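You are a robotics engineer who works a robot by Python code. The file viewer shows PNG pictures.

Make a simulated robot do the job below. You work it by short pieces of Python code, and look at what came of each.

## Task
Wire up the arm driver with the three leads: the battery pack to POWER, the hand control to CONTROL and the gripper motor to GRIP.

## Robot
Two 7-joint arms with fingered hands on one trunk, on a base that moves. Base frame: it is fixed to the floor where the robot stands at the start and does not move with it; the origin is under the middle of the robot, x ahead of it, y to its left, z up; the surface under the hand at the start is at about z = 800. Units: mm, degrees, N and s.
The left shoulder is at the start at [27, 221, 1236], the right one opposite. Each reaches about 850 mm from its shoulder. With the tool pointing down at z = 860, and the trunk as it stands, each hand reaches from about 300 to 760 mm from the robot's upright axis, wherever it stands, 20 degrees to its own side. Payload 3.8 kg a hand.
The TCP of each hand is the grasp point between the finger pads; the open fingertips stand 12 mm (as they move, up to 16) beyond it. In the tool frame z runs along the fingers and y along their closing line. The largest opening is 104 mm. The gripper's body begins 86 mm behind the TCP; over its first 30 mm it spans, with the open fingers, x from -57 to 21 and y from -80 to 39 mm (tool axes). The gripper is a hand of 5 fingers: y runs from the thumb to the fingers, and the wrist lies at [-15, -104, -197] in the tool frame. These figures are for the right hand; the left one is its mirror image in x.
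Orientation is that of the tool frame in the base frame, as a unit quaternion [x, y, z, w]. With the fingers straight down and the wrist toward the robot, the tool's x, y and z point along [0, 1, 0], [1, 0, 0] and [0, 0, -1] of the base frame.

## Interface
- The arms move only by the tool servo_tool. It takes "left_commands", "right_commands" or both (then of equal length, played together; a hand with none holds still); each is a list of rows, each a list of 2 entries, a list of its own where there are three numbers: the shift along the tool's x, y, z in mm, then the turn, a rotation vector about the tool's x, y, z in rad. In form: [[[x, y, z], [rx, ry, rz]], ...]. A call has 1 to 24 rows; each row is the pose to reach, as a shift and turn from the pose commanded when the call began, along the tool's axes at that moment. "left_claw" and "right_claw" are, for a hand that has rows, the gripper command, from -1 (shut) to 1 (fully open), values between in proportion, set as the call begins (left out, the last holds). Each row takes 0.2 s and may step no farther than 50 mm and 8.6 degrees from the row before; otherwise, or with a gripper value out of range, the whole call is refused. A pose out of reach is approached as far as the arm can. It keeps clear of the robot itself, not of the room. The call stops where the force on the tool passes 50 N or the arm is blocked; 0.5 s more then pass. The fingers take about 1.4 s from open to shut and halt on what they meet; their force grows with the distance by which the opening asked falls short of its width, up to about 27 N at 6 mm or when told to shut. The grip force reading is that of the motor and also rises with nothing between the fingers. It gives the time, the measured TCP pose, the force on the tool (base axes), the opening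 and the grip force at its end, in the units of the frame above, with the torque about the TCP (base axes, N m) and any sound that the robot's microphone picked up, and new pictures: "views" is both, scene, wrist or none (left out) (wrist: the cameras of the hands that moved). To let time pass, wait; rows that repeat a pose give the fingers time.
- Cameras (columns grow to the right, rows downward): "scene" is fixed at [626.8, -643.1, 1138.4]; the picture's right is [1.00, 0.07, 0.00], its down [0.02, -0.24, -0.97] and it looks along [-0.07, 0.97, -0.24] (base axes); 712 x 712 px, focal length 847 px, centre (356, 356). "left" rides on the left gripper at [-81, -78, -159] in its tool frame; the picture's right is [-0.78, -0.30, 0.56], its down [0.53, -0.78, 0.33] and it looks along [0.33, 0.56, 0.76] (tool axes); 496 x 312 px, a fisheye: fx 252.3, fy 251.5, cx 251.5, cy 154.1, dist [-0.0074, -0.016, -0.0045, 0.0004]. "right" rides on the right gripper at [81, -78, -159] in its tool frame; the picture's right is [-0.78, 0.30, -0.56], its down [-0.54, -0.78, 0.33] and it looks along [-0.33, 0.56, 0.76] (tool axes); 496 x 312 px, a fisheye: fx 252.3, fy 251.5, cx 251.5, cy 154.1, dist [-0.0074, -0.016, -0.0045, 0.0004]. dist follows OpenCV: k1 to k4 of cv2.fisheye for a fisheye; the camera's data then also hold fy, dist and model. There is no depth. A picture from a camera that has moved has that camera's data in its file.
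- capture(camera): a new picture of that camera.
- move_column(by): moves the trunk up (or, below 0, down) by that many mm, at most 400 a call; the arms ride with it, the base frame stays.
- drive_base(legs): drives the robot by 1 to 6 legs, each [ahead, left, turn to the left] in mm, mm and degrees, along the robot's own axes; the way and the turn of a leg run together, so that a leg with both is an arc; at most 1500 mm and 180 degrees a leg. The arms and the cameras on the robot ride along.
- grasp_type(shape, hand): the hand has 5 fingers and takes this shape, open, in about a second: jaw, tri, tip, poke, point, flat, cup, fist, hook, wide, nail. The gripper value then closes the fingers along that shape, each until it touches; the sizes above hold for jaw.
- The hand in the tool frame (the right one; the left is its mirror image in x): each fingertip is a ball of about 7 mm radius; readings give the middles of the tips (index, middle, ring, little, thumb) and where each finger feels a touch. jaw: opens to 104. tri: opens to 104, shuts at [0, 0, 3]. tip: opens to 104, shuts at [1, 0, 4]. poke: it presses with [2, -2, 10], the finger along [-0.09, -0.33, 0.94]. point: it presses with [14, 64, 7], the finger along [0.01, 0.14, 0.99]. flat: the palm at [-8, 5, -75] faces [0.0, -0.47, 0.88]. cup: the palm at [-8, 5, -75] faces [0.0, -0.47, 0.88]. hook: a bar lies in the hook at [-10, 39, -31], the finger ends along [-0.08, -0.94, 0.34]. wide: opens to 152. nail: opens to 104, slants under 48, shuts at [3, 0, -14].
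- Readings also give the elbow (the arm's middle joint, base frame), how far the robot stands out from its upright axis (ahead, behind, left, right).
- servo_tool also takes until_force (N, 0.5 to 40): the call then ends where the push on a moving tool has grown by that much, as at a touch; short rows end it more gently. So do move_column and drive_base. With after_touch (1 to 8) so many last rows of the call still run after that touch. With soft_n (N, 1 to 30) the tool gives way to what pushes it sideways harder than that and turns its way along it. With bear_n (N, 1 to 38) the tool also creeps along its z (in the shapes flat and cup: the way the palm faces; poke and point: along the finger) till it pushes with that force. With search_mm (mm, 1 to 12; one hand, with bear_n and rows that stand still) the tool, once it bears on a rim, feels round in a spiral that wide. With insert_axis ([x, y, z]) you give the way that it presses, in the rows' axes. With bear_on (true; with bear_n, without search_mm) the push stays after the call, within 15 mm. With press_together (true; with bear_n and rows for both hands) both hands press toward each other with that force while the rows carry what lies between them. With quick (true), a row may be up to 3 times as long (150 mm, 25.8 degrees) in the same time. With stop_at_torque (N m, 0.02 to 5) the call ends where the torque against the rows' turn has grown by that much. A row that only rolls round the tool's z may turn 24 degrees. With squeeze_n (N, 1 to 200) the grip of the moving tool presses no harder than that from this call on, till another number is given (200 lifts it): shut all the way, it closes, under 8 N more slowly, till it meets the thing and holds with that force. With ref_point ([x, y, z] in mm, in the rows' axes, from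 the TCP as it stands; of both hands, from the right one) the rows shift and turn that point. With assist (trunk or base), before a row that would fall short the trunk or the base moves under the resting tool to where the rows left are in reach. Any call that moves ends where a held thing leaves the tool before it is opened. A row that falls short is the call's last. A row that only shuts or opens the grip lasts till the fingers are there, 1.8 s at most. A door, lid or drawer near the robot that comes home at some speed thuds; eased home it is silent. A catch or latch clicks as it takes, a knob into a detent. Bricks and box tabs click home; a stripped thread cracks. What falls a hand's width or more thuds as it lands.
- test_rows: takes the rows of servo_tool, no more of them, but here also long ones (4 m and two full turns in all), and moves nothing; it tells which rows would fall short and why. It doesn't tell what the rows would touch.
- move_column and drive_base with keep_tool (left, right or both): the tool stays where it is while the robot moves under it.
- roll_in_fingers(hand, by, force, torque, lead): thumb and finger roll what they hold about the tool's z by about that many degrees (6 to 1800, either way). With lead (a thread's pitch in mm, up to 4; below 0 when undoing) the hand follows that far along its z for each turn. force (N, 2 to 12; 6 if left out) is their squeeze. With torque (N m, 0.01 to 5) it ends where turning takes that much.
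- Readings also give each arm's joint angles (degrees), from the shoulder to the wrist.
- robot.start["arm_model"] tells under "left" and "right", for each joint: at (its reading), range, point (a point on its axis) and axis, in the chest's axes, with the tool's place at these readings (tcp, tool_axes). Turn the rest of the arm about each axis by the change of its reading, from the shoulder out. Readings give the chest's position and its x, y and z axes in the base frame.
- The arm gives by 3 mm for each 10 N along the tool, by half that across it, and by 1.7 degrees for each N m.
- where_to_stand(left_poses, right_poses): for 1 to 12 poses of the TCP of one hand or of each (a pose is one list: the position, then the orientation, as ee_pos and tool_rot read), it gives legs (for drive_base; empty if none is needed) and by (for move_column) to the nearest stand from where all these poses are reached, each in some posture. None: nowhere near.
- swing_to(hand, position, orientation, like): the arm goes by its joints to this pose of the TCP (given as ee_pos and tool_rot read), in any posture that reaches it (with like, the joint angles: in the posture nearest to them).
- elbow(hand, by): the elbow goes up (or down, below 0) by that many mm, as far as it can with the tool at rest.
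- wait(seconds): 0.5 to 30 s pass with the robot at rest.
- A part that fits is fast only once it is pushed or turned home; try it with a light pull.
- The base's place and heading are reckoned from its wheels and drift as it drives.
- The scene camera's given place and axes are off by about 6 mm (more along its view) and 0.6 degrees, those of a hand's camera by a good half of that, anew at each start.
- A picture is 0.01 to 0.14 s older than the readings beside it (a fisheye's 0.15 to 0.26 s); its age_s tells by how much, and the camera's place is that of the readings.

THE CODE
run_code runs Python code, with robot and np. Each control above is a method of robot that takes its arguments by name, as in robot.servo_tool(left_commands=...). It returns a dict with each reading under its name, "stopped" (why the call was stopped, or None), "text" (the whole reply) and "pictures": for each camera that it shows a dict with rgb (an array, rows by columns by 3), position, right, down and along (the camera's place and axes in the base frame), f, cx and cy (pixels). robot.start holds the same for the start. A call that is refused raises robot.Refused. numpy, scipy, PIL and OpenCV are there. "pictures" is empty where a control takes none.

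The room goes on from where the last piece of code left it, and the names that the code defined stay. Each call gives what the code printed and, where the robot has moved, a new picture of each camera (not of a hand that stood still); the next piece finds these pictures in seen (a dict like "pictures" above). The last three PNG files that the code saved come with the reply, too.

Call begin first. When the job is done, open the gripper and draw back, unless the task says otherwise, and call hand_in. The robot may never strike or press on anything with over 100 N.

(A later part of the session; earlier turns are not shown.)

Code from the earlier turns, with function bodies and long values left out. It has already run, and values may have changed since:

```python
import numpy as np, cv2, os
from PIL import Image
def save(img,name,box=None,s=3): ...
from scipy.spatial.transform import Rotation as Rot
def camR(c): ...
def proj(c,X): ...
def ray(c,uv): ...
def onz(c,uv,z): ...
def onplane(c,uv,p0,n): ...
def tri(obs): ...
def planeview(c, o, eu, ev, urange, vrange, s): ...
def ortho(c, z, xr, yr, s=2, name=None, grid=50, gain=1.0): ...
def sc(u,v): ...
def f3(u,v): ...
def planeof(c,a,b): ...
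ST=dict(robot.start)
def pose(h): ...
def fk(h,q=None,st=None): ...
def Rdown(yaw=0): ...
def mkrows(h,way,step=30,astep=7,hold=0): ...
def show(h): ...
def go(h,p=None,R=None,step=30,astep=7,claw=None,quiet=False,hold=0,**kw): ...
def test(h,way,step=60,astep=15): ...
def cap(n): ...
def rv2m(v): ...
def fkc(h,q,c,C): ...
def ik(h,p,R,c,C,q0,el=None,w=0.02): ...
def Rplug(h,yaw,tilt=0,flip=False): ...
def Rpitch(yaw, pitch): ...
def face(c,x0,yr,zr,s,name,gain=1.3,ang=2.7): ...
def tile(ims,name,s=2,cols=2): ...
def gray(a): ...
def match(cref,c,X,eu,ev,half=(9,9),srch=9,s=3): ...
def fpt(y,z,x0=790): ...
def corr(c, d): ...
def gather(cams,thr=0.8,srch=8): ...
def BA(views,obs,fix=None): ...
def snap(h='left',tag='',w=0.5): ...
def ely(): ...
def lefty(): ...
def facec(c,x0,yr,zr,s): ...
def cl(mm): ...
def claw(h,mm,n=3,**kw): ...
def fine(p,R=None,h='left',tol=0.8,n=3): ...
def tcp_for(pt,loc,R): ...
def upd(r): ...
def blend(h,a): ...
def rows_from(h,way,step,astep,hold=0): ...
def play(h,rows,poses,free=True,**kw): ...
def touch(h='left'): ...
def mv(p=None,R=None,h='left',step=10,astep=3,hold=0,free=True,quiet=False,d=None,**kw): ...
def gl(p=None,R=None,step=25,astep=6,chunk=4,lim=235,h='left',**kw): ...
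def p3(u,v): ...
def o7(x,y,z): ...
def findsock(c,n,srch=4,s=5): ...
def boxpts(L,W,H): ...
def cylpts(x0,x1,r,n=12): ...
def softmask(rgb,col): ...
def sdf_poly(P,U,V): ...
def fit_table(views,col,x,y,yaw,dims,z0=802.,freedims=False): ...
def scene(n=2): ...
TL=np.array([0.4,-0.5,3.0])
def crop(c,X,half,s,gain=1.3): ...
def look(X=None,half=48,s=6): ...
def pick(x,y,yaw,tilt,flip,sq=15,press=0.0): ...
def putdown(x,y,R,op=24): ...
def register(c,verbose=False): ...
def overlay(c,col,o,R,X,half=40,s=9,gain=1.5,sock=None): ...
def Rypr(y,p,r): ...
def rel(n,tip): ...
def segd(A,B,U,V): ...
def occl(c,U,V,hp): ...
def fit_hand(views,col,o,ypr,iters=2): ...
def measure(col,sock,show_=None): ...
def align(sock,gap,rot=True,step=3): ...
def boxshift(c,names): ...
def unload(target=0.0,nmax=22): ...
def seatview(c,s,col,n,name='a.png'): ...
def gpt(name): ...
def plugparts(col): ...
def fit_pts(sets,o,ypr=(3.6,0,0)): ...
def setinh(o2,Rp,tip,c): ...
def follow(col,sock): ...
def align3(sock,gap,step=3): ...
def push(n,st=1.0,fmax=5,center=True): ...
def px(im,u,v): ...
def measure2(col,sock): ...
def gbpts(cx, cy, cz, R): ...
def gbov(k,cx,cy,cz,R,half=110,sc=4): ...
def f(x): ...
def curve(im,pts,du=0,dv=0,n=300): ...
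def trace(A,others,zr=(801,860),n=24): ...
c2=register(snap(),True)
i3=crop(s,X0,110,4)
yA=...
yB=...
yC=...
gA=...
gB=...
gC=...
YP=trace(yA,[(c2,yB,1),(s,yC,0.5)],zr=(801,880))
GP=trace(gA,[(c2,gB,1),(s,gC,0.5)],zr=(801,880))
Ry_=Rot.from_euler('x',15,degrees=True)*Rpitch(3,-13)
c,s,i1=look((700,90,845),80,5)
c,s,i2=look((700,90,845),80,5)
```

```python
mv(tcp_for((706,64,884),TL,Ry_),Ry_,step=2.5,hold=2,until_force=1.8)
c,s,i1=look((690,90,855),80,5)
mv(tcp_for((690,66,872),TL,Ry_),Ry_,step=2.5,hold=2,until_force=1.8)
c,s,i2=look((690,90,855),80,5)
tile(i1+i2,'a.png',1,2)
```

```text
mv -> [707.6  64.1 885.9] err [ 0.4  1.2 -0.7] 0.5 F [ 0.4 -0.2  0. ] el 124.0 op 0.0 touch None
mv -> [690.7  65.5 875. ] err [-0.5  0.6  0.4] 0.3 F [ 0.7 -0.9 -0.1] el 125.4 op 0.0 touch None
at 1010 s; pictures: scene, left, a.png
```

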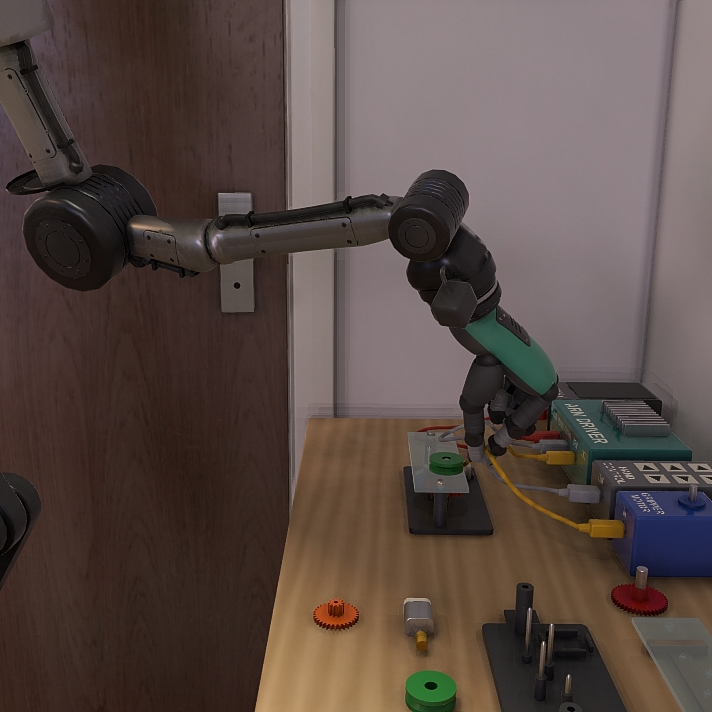

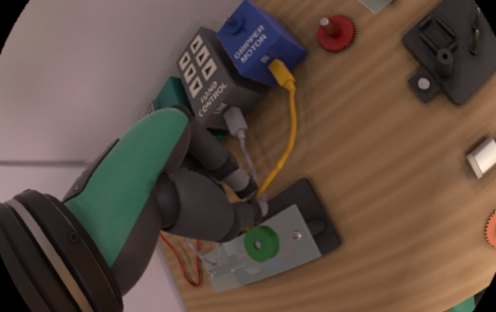

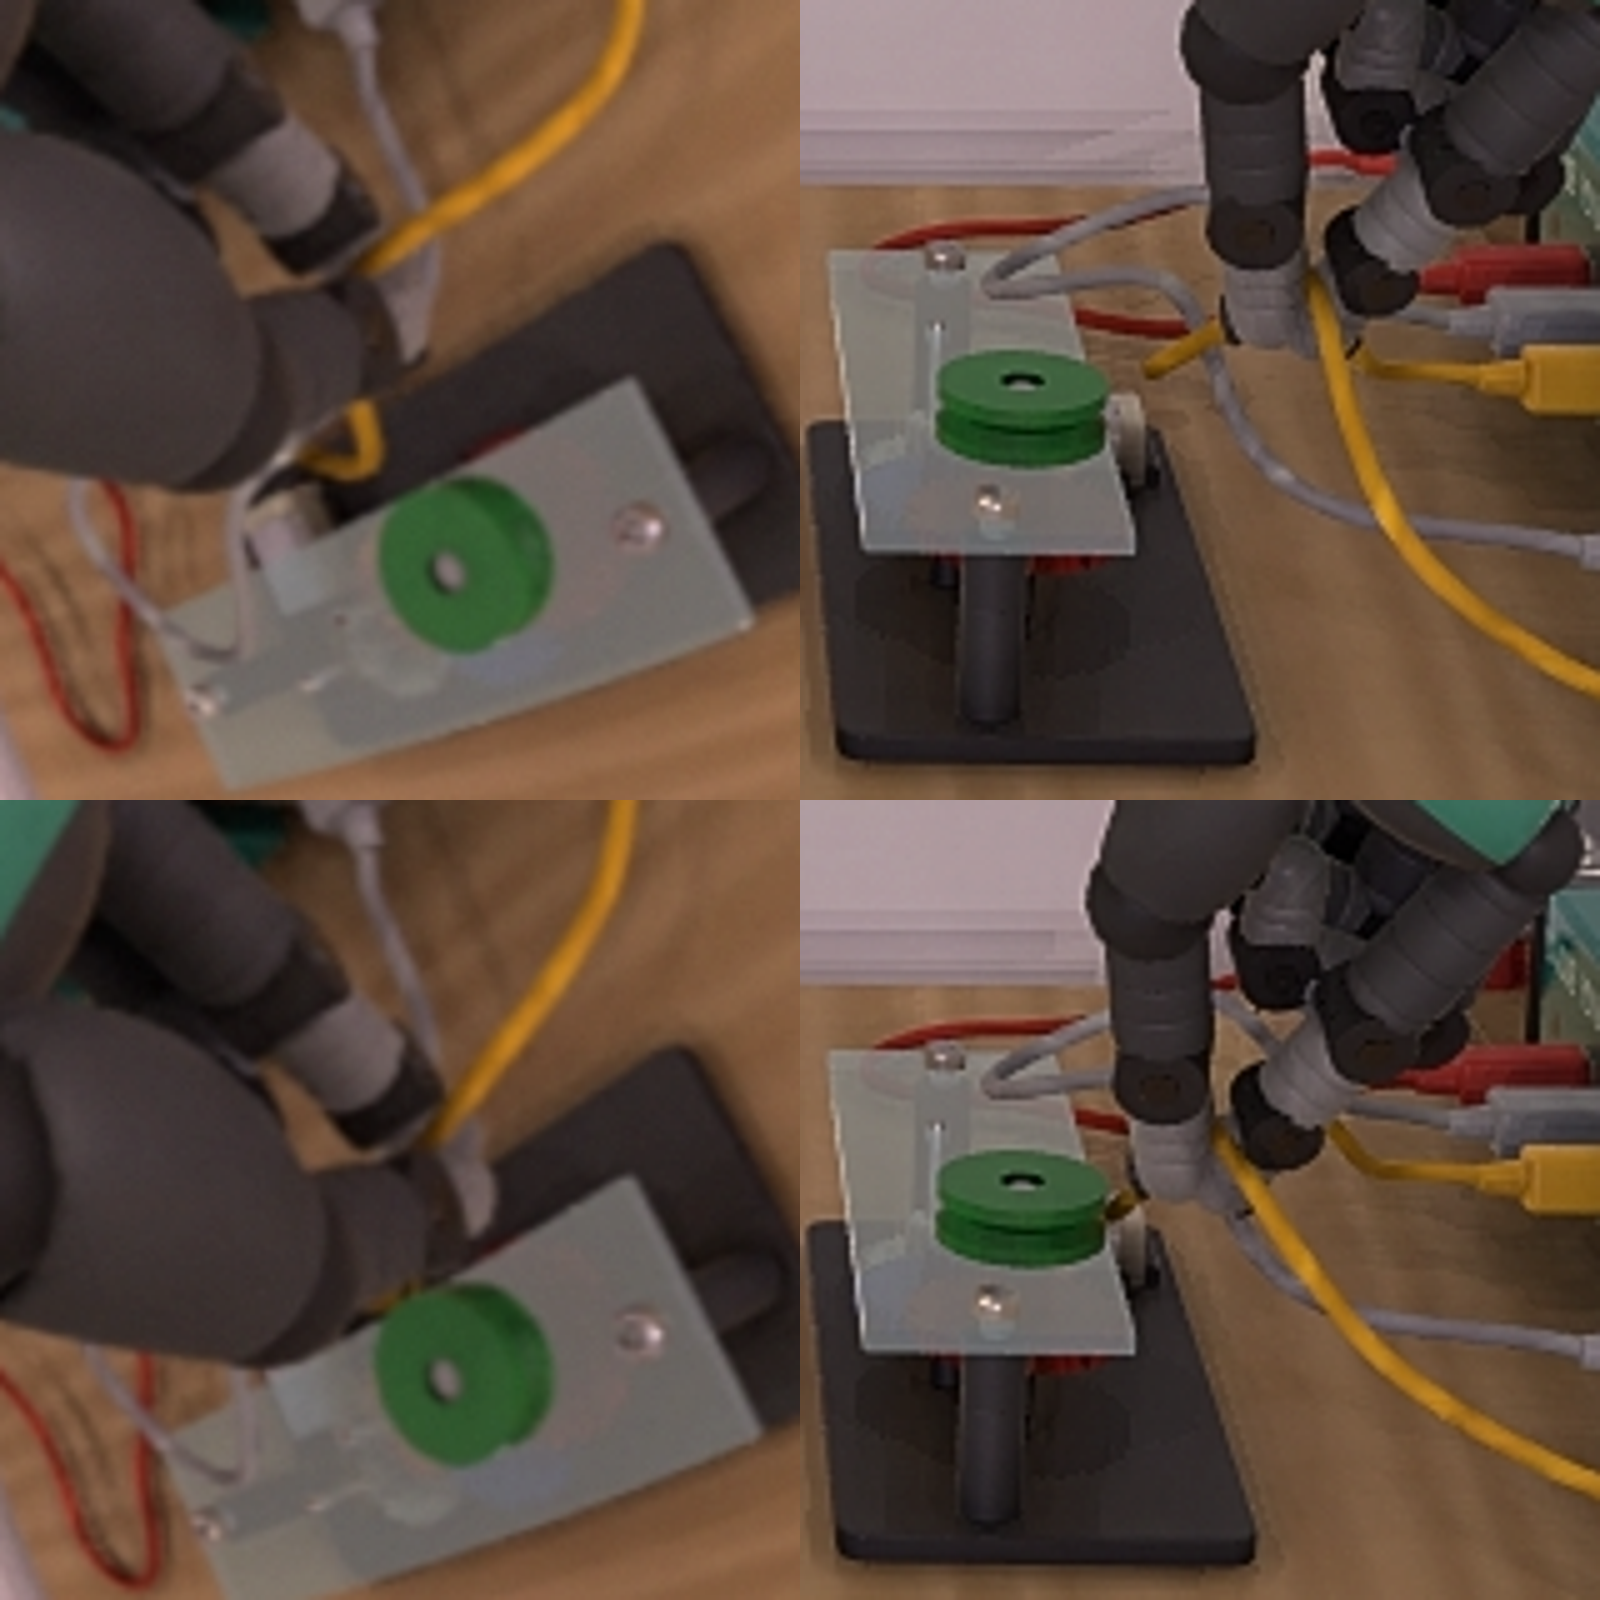

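```python
mv(tcp_for((684,68,864),TL,Ry_),Ry_,step=2,hold=2,until_force=1.8)
c,s,i1=look((690,90,855),80,5)
claw('left',9,n=3); claw('left',14,n=3)
mv(d=(3,-6,32),step=3,hold=2,until_force=2)
gl((700,150,925),Rpitch(3.4,-3),step=12,chunk=3,lim=205)
c,s,i2=look((690,110,850),80,5)
tile(i1+i2,'a.png',1,2)
```

```text
mv -> [686.   66.1 866.7] err [ 0.8 -0.8  0.1] 0.3 F [ 0.9 -0.6 -0.4] el 128.5 op 0.0 touch None
claw 9 open 8.2 gf 0.0 tips [[-0.8, 12.0, 3.9], [8.5, -2.9, -46.5], [24.5, -7.0, -55.5], [36.5, -8.4, -62.2], [0.5, -12.2, 3.5]] []
claw 14 open 14.3 gf 0.1 tips [[-1.4, 14.7, 4.6], [8.5, -2.9, -46.5], [24.5, -7.0, -55.5], [36.5, -8.4, -62.2], [-0.2, -15.0, 3.4]] []
mv -> [688.3  60.1 897.6] err [-0.  -0.7 -1. ] 0.3 F [ 0.8 -0.7 -0.9] el 127.5 op 15.8 touch None
left p [699.9 150.3 924.9] elb [ 283.3  183.2 1074.4] q [  2.   27.8  -0.1 103.9  22.9 -70.2  10.3] F [-0.3 -0.5  0.2] open 14.6 gf 0.1
   err [-0.1  0.3 -0.1] 0.17 leftmost 249 touch None
at 1021 s; pictures: scene, left, a.png
```

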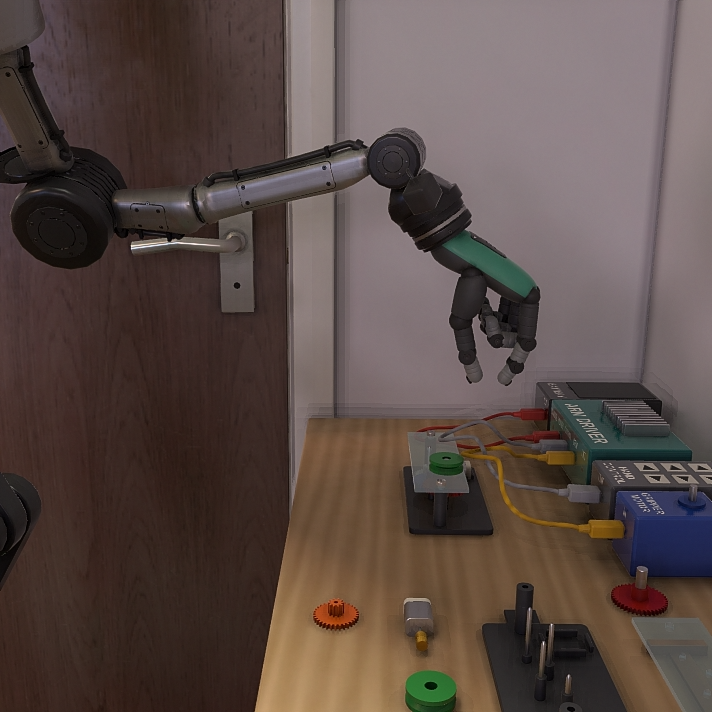

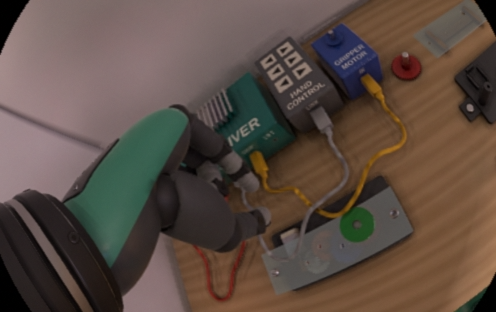

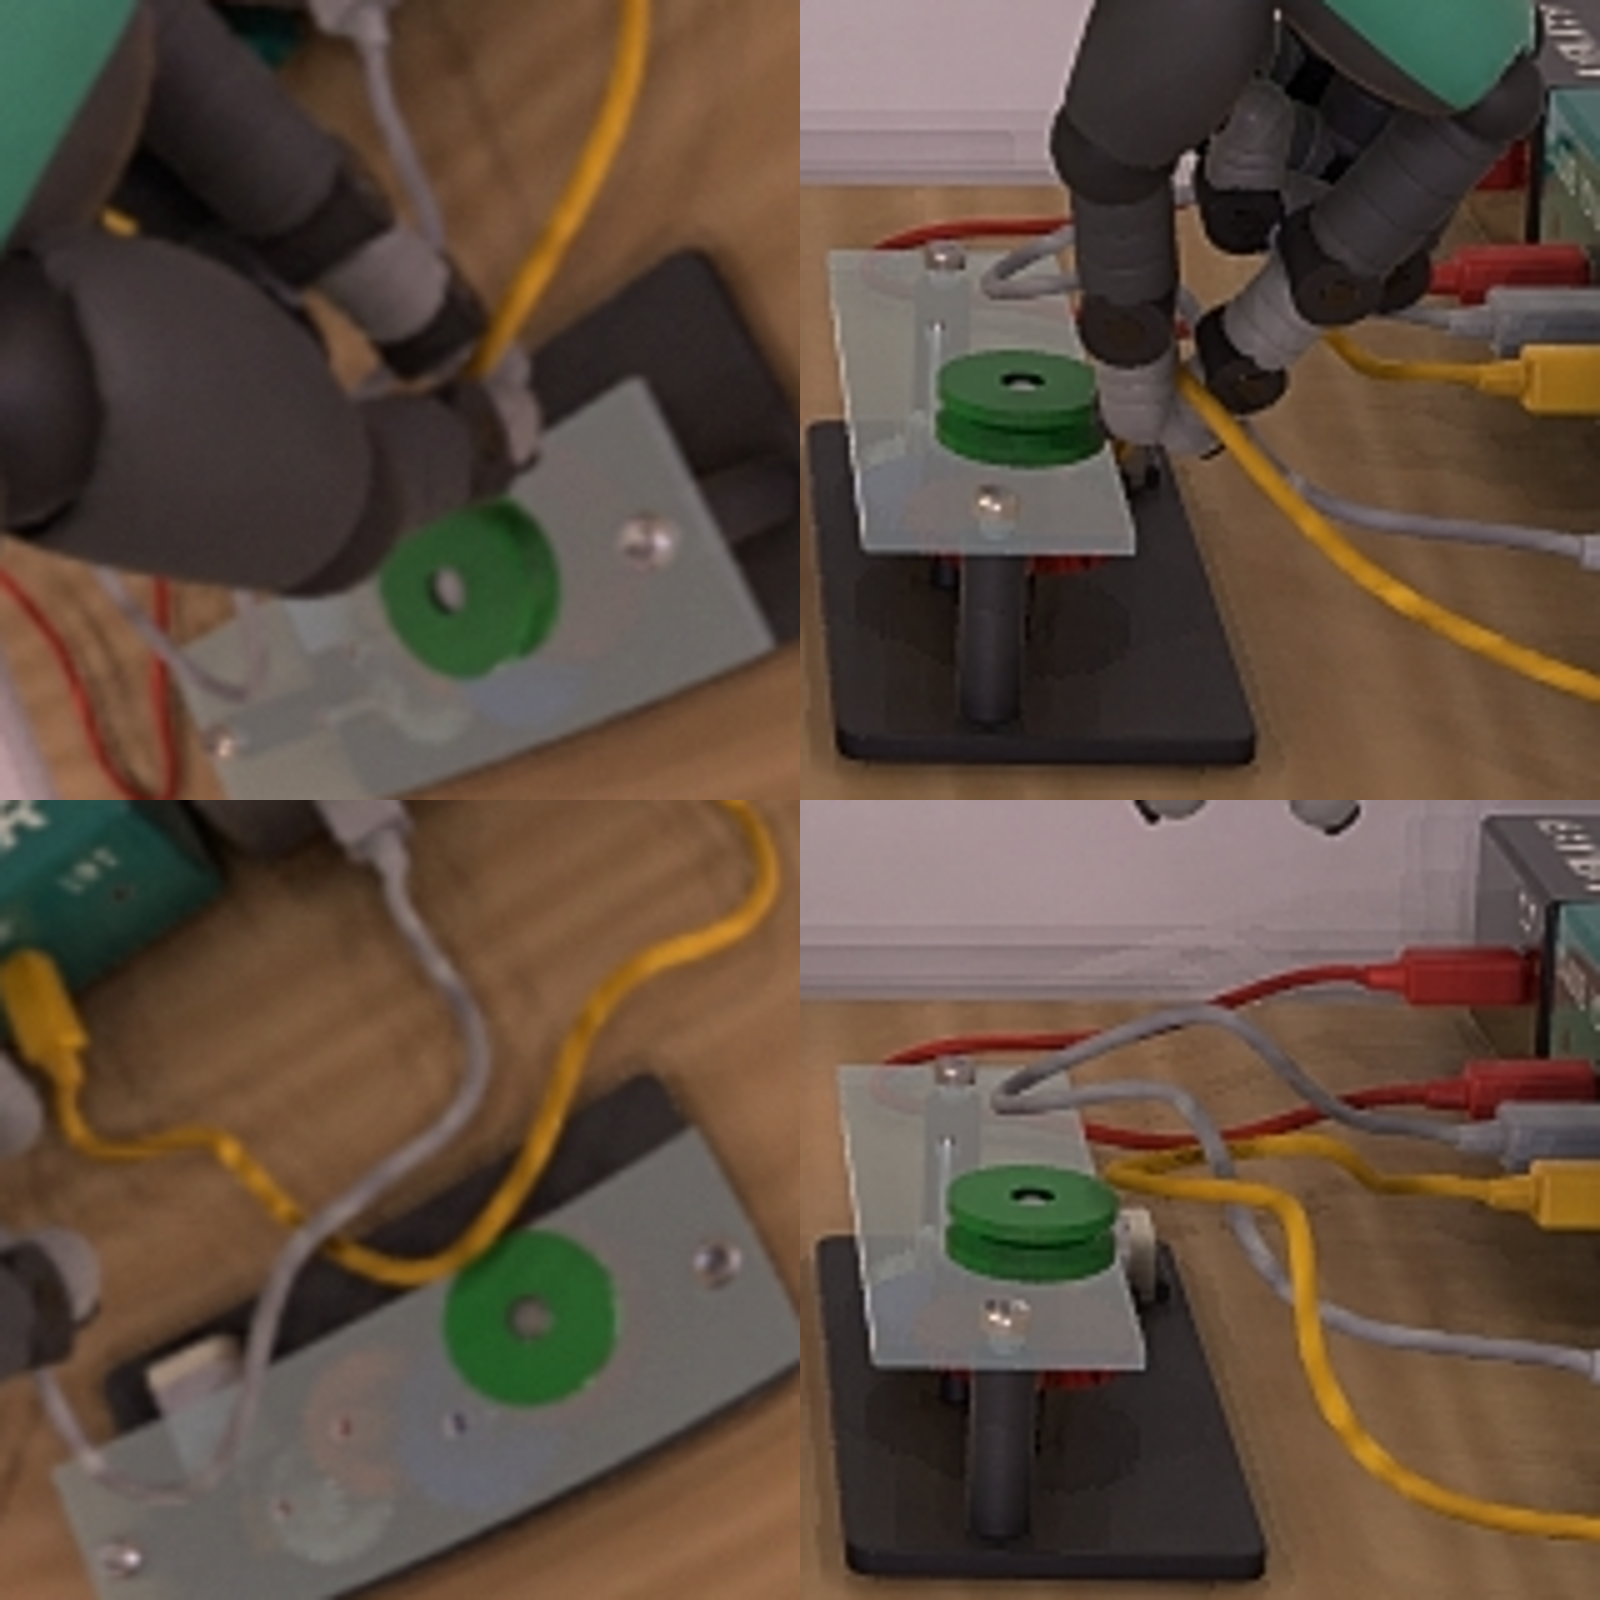

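```python
c=register(snap(),True)
o=ortho(c,844.3,(600,800),(20,240),4,grid=20,gain=1.4); o.save('a.png')
Rp_=Rplug('left',3.4,15)
rows,poses=rows_from('left',[((610,110,900),Rplug('left',-40,15)),((600,106,880),Rp_),((600,106,838),Rp_),((672,110,838),Rp_)],40,12)
print(len(rows)); print(robot.test_rows(left_commands=rows)['text'])
print([ (j['range']) for j in robot.start['arm_model']['left']['joints']] if 'joints' in robot.start['arm_model']['left'] else robot.start['arm_model']['left'].keys())
```

```text
reg ['b1', 'b2', 'b3', 'b4', 'b5', 'b6', 'hand', 'ver', 'gm'] [-0.6  0.3 -0.4] res 0.05
13
every row is in reach
left fingertips at the last pose, as now bent (base frame): [[673.0, 124.0, 835.0], [651.0, 106.0, 882.0], [634.0, 101.0, 886.0], [621.0, 98.0, 889.0], [674.0, 95.0, 836.0]]
dict_keys(['at', 'range', 'point', 'axis', 'slides', 'tcp', 'tool_axes'])
at 1021 s; pictures: scene, a.png
```

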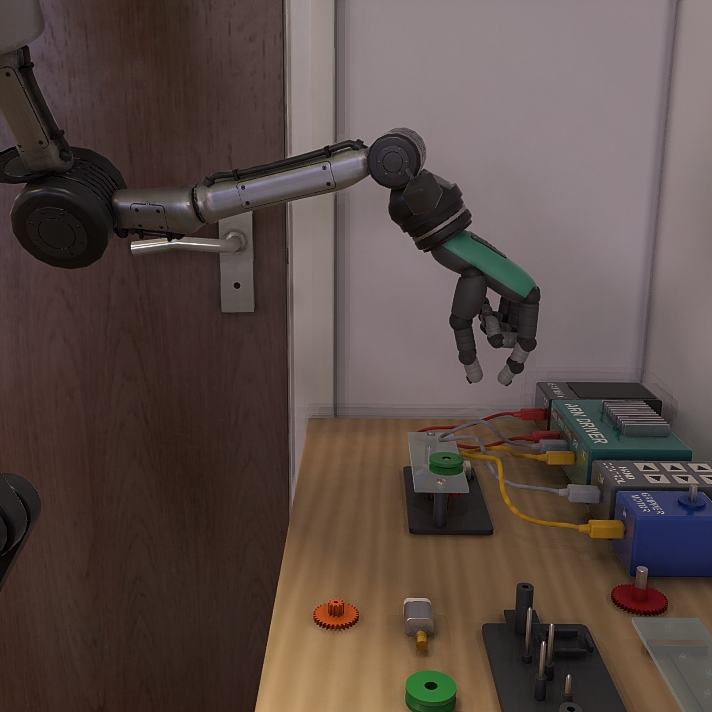

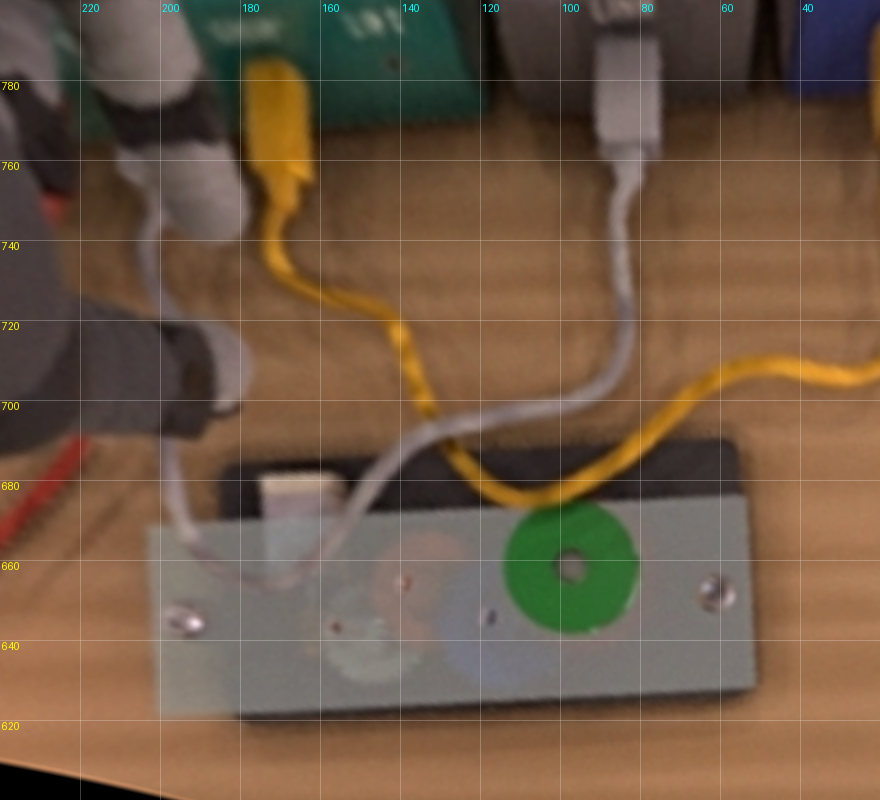

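```python
gl((630,115,915),Rplug('left',-45,15),step=15,astep=6,chunk=3,lim=205)
gl((603,106,895),Rp_,step=15,astep=6,chunk=3,lim=205)
claw('left',66)
gl((603,107,838),Rp_,step=6,chunk=4,lim=205,until_force=2.5)
c,s,i1=look((680,110,840),100,4)
mv(d=(38,0,0),step=2.5,hold=2,until_force=3)
c,s,i2=look((680,110,840),100,4)
tile(i1+i2,'a.png',1,2)
```

```text
left p [629.8 114.2 914.5] elb [ 185.1  111.7 1055. ] q [-17.4  12.3   1.5 121.9  -8.2 -69.8  56.4] F [-0.2 -1.1  0.5] open 14.6 gf 0.1
   err [-0.2 -0.8 -0.5] 0.28 leftmost 189 touch None
left p [602.5 105.5 894.3] elb [ 230.6   97.3 1045.4] q [  -7.8   11.2  -15.2  112.7  -31.8 -100.8  109. ] F [-0.2  0.5 -0.5] open 14.6 gf 0.1
   err [-0.5 -0.5 -0.7] 0.31 leftmost 189 touch None
claw 66 open 67.0 gf 0.2 tips [[0.3, 39.4, 4.2], [8.5, -2.9, -46.5], [24.5, -7.0, -55.5], [36.5, -8.4, -62.2], [-0.1, -40.9, 2.1]] []
left p [603.2 106.9 839. ] elb [ 229.8   99.9 1044.8] q [ -8.   12.1 -16.6 103.3 -30.2 -93.1 115.6] F [-0.1  0.2 -0.8] open 67.0 gf 0.0
   err [ 0.2 -0.1  1. ] 0.38 leftmost 189 touch None
mv -> [640.9 106.5 838. ] err [-0.1 -0.5 -0.2] 0.3 F [-0.3 -0.3 -0.1] el 100.6 op 66.9 touch [[-6.7, 41.7, -0.7], None, None, None, None]
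at 1038 s; pictures: scene, left, a.png
```

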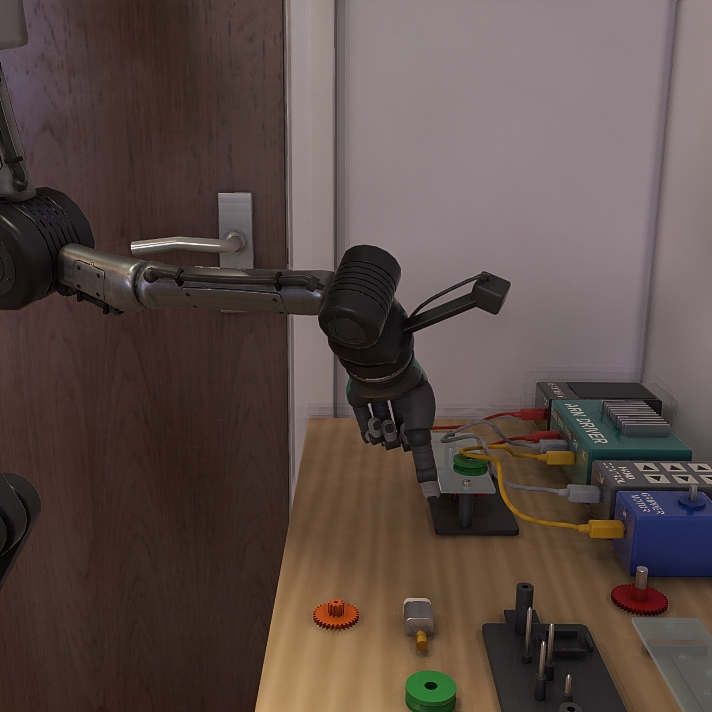

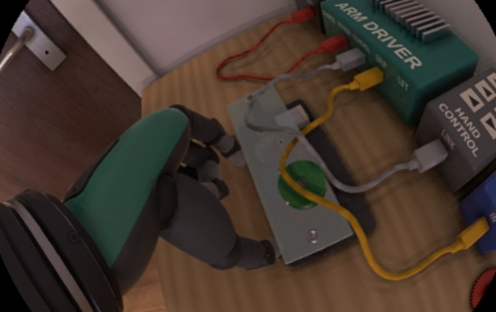

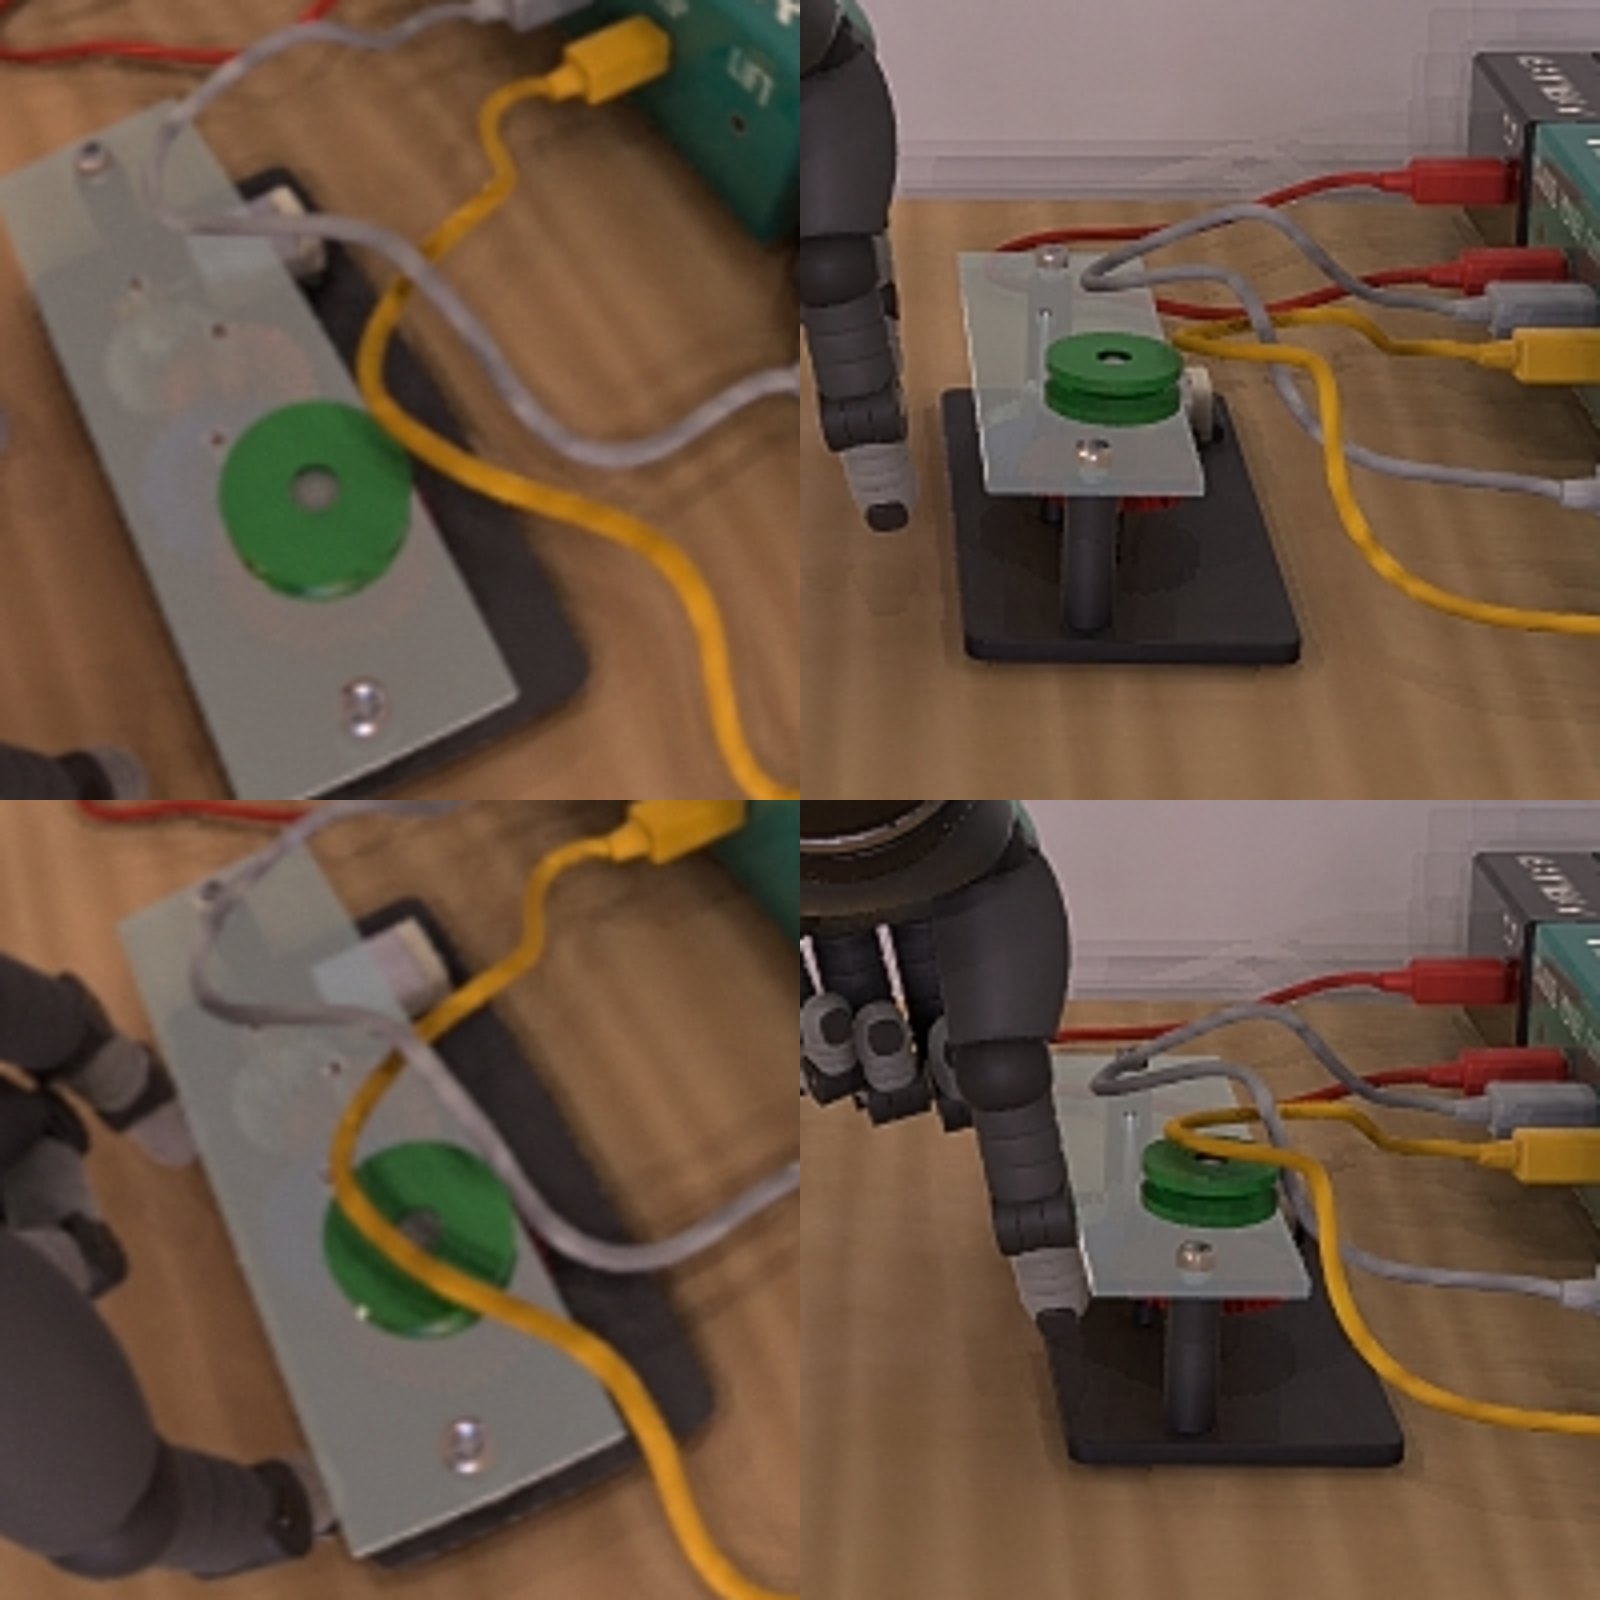

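```python
mv(d=(15,0,0),step=2,hold=3,until_force=3)
c,s,i1=look((720,110,840),100,4)
if abs(ST['left_mean force'][0])<2: mv(d=(15,0,0),step=2,hold=3,until_force=2.5)
c,s,i2=look((720,110,840),100,4)
tile(i1+i2,'a.png',1,2)
```

```text
mv -> [656.7 107.  837. ] err [ 0.7  0.1 -1.2] 0.2 F [-0.8  0.1  0.2] el 96.9 op 61.7 touch None
mv -> [671.2 107.1 838.2] err [0.1 0.2 0.3] 0.2 F [-0.7 -0.2 -0.1] el 103.1 op 55.0 touch [[-6.9, 36.1, -1.2], None, None, None, [-7.0, -35.8, -0.1]]
at 1044 s; pictures: scene, left, a.png
```

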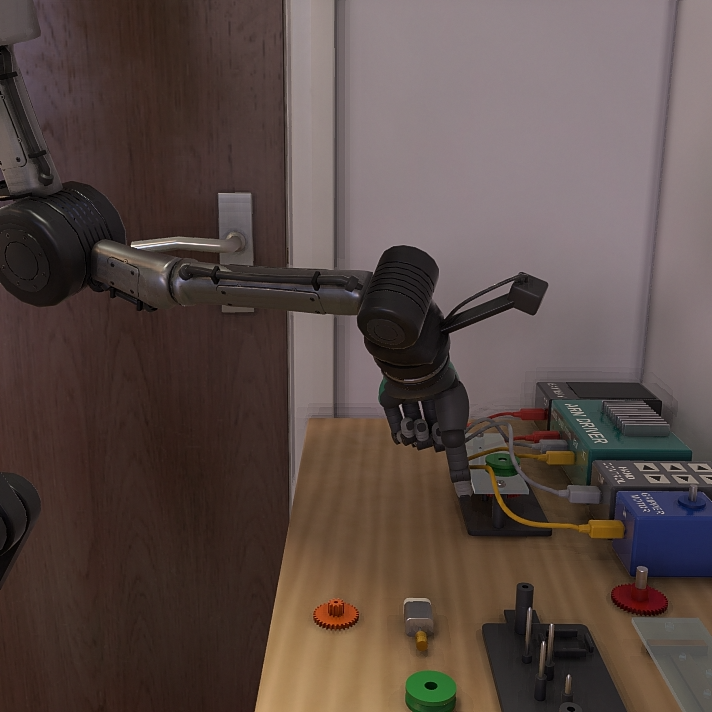

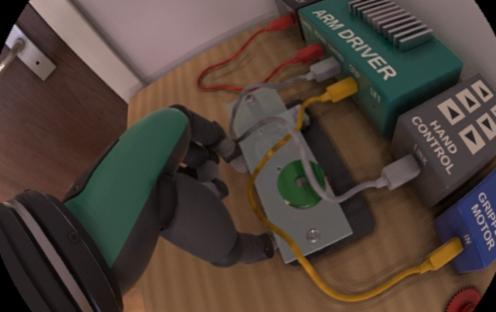

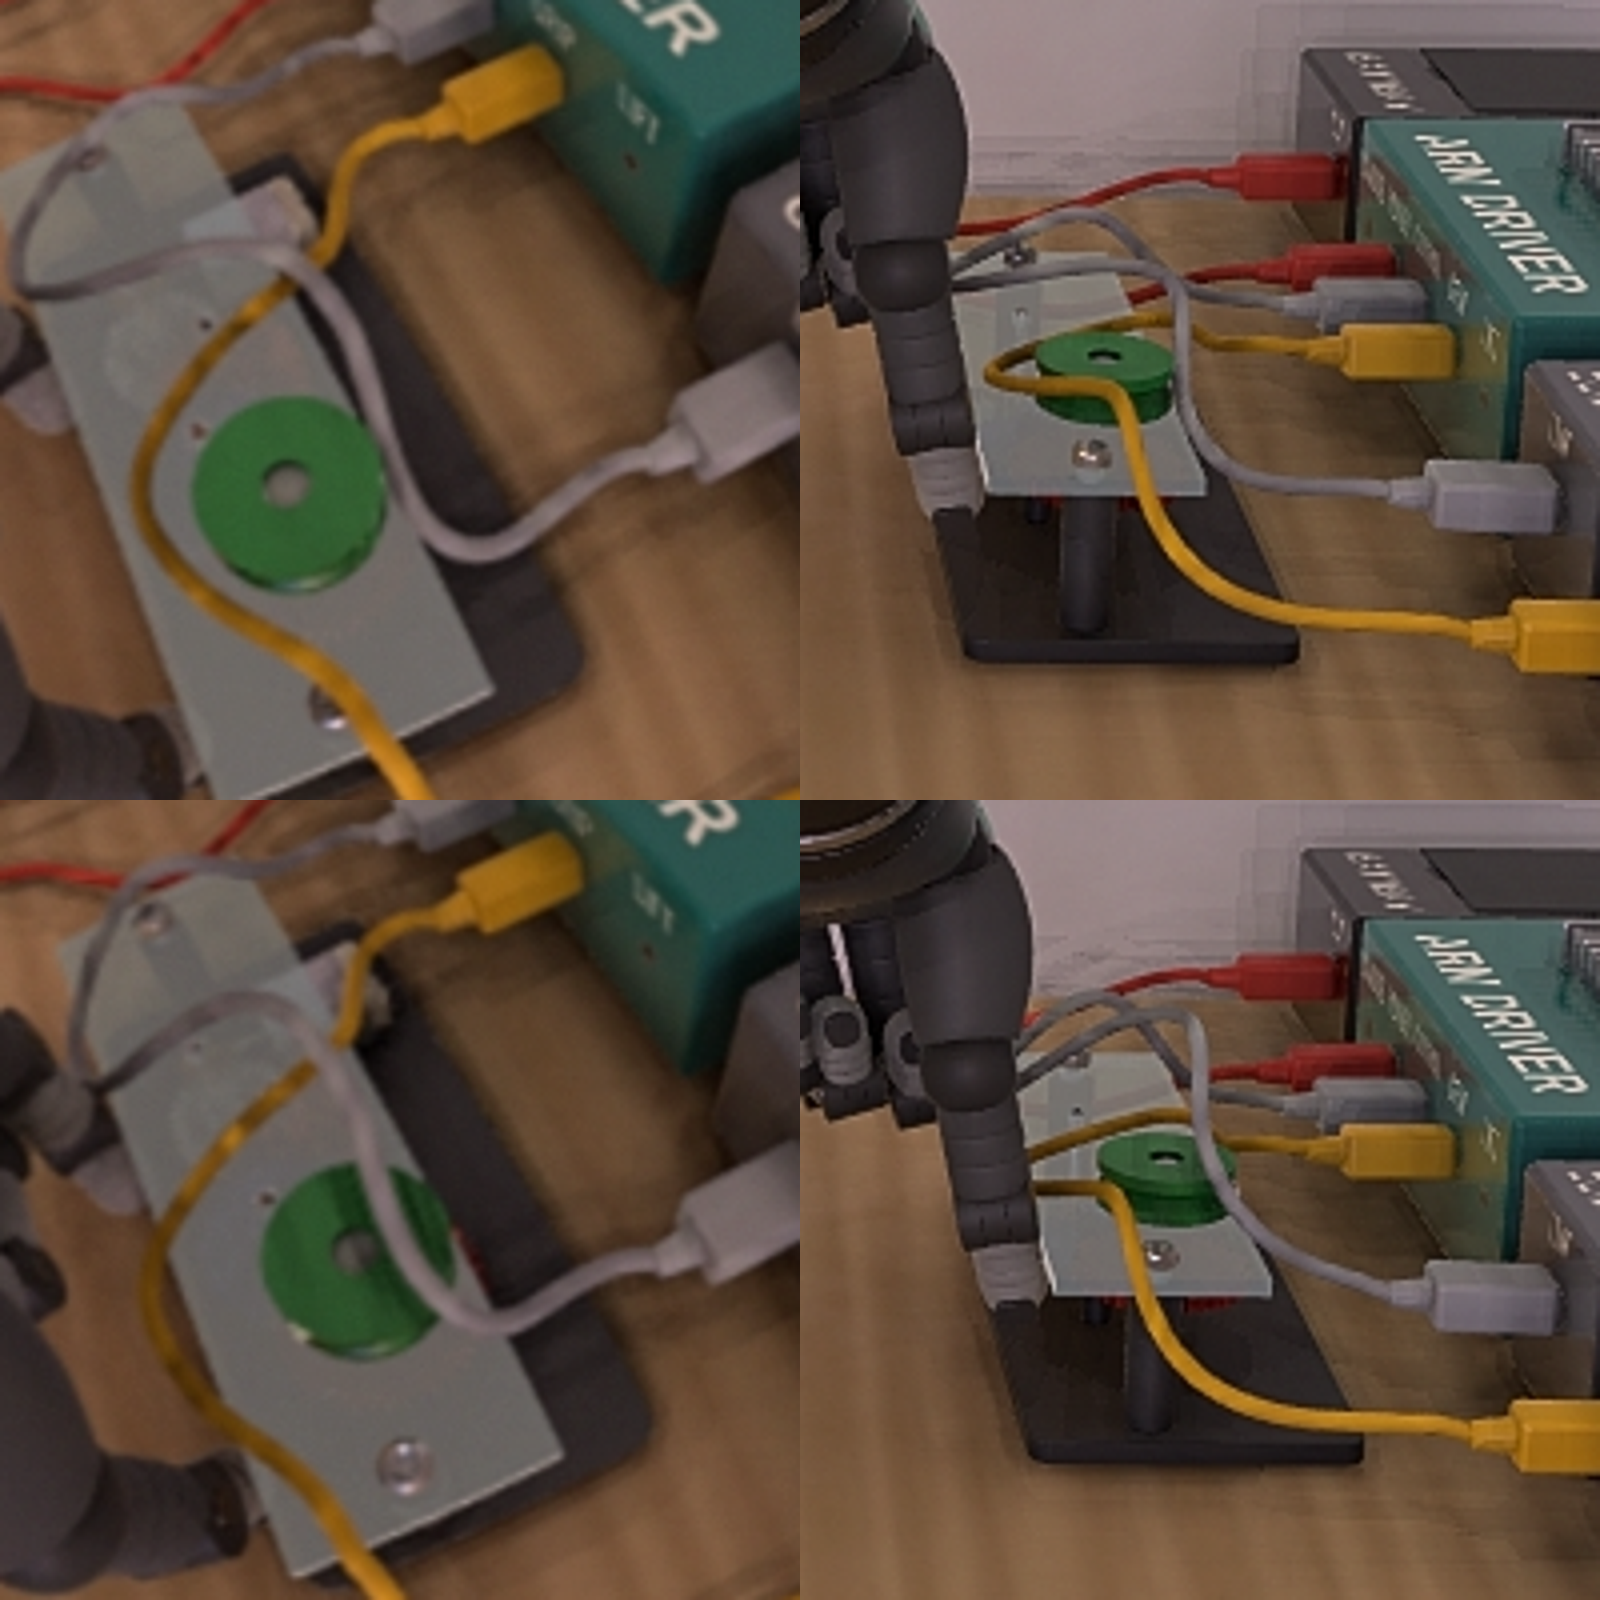

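```python
s=scene(4); s0=dict(s); s0['rgb']=robot.start['pictures']['scene']['rgb']
X0=(735,48,810); a=crop(s0,X0,80,8,1.6); b=crop(s,X0,80,8,1.6)
def two(a,b):
    im=Image.new('RGB',(a.width,a.height)); im.paste(a.crop((0,200,a.width,840)),(0,0)); im.paste(b.crop((0,200,a.width,840)),(0,640)); return im
two(a,b).save('a.png')
```

```text
at 1044 s; pictures: a.png
```

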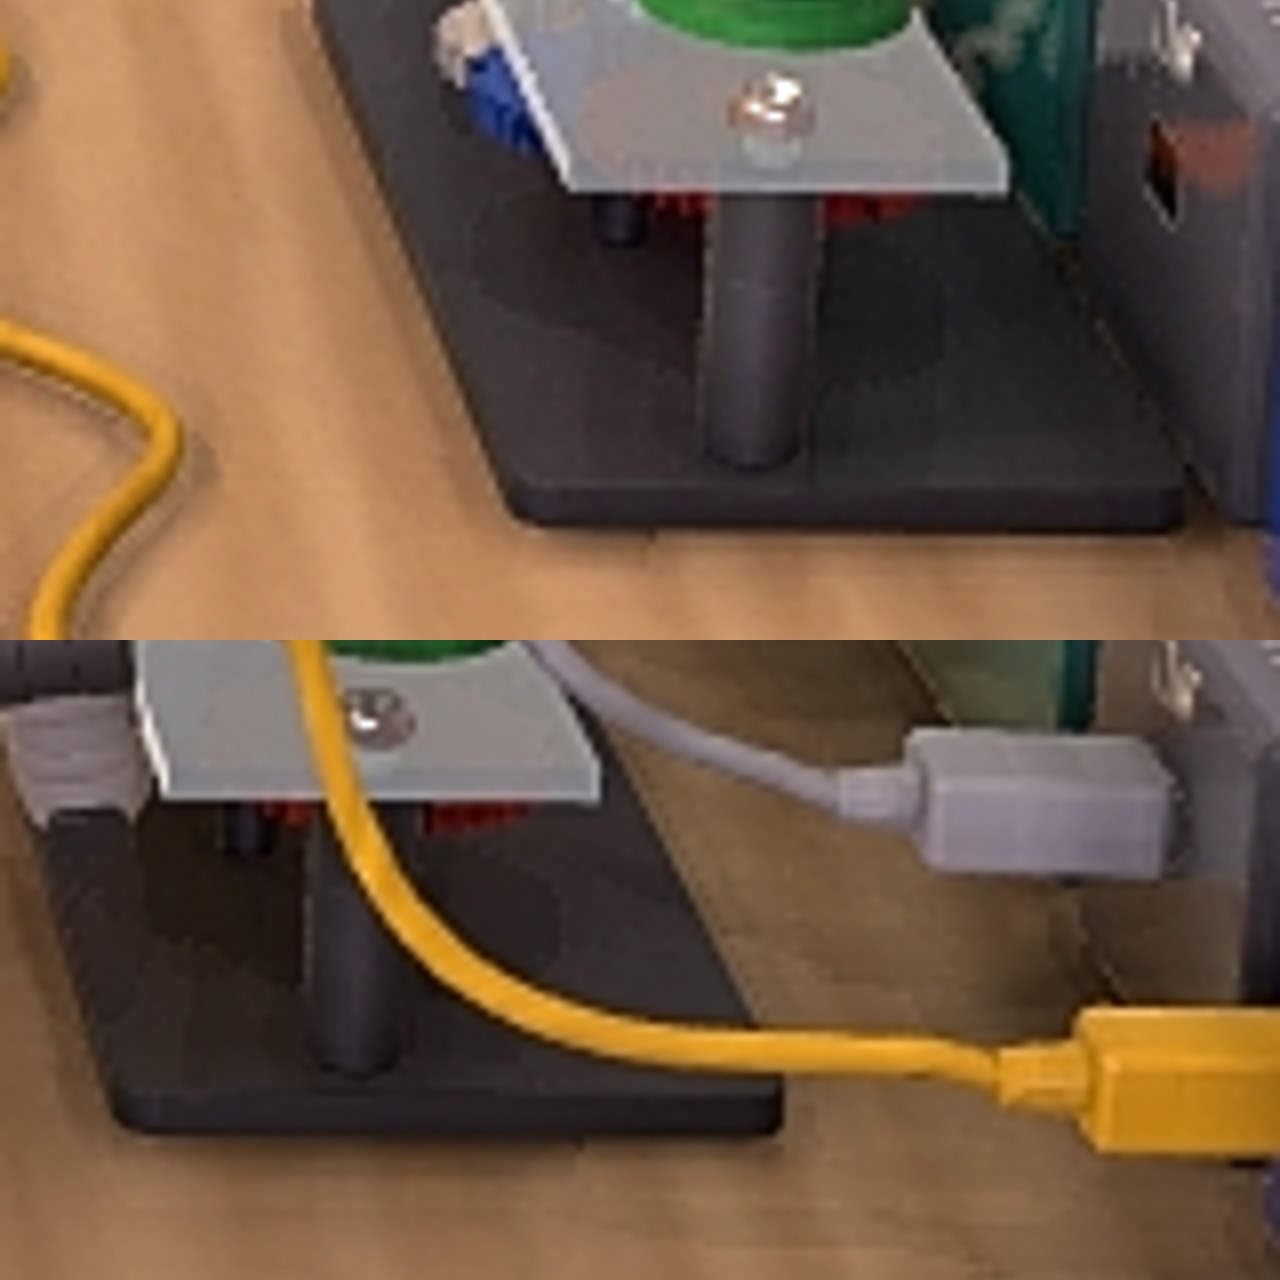

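```python
mv(d=(8.5,-4,0),step=1.5,hold=3,until_force=2.5)
c,s,i1=look((720,110,840),100,4)
mv(d=(-40,0,0),step=3,hold=1,until_force=2.5)
mv(d=(0,0,55),step=6,hold=1,until_force=2.5)
c,s,i2=look((720,110,840),100,4)
tile(i1+i2,'b.png',1,2)
s=scene(4); b=crop(s,X0,80,8,1.6); two(a,b).save('a.png')
```

```text
mv -> [679.5 102.7 837.3] err [-0.2 -0.2 -0.7] 0.2 F [-1.3  0.6  0.1] el 94.7 op 54.8 touch [[-6.1, 35.9, -1.2], None, None, None, None]
mv -> [640.5 101.5 837.8] err [ 0.9 -1.4 -0. ] 0.1 F [ 0.2 -0.5  0.6] el 105.2 op 65.0 touch None
mv -> [640.4 103.4 892.1] err [ 0.6  0.8 -0.7] 0.1 F [-0.5  0.1 -0.2] el 113.0 op 65.0 touch None
at 1053 s; pictures: scene, left, b.png, a.png
```

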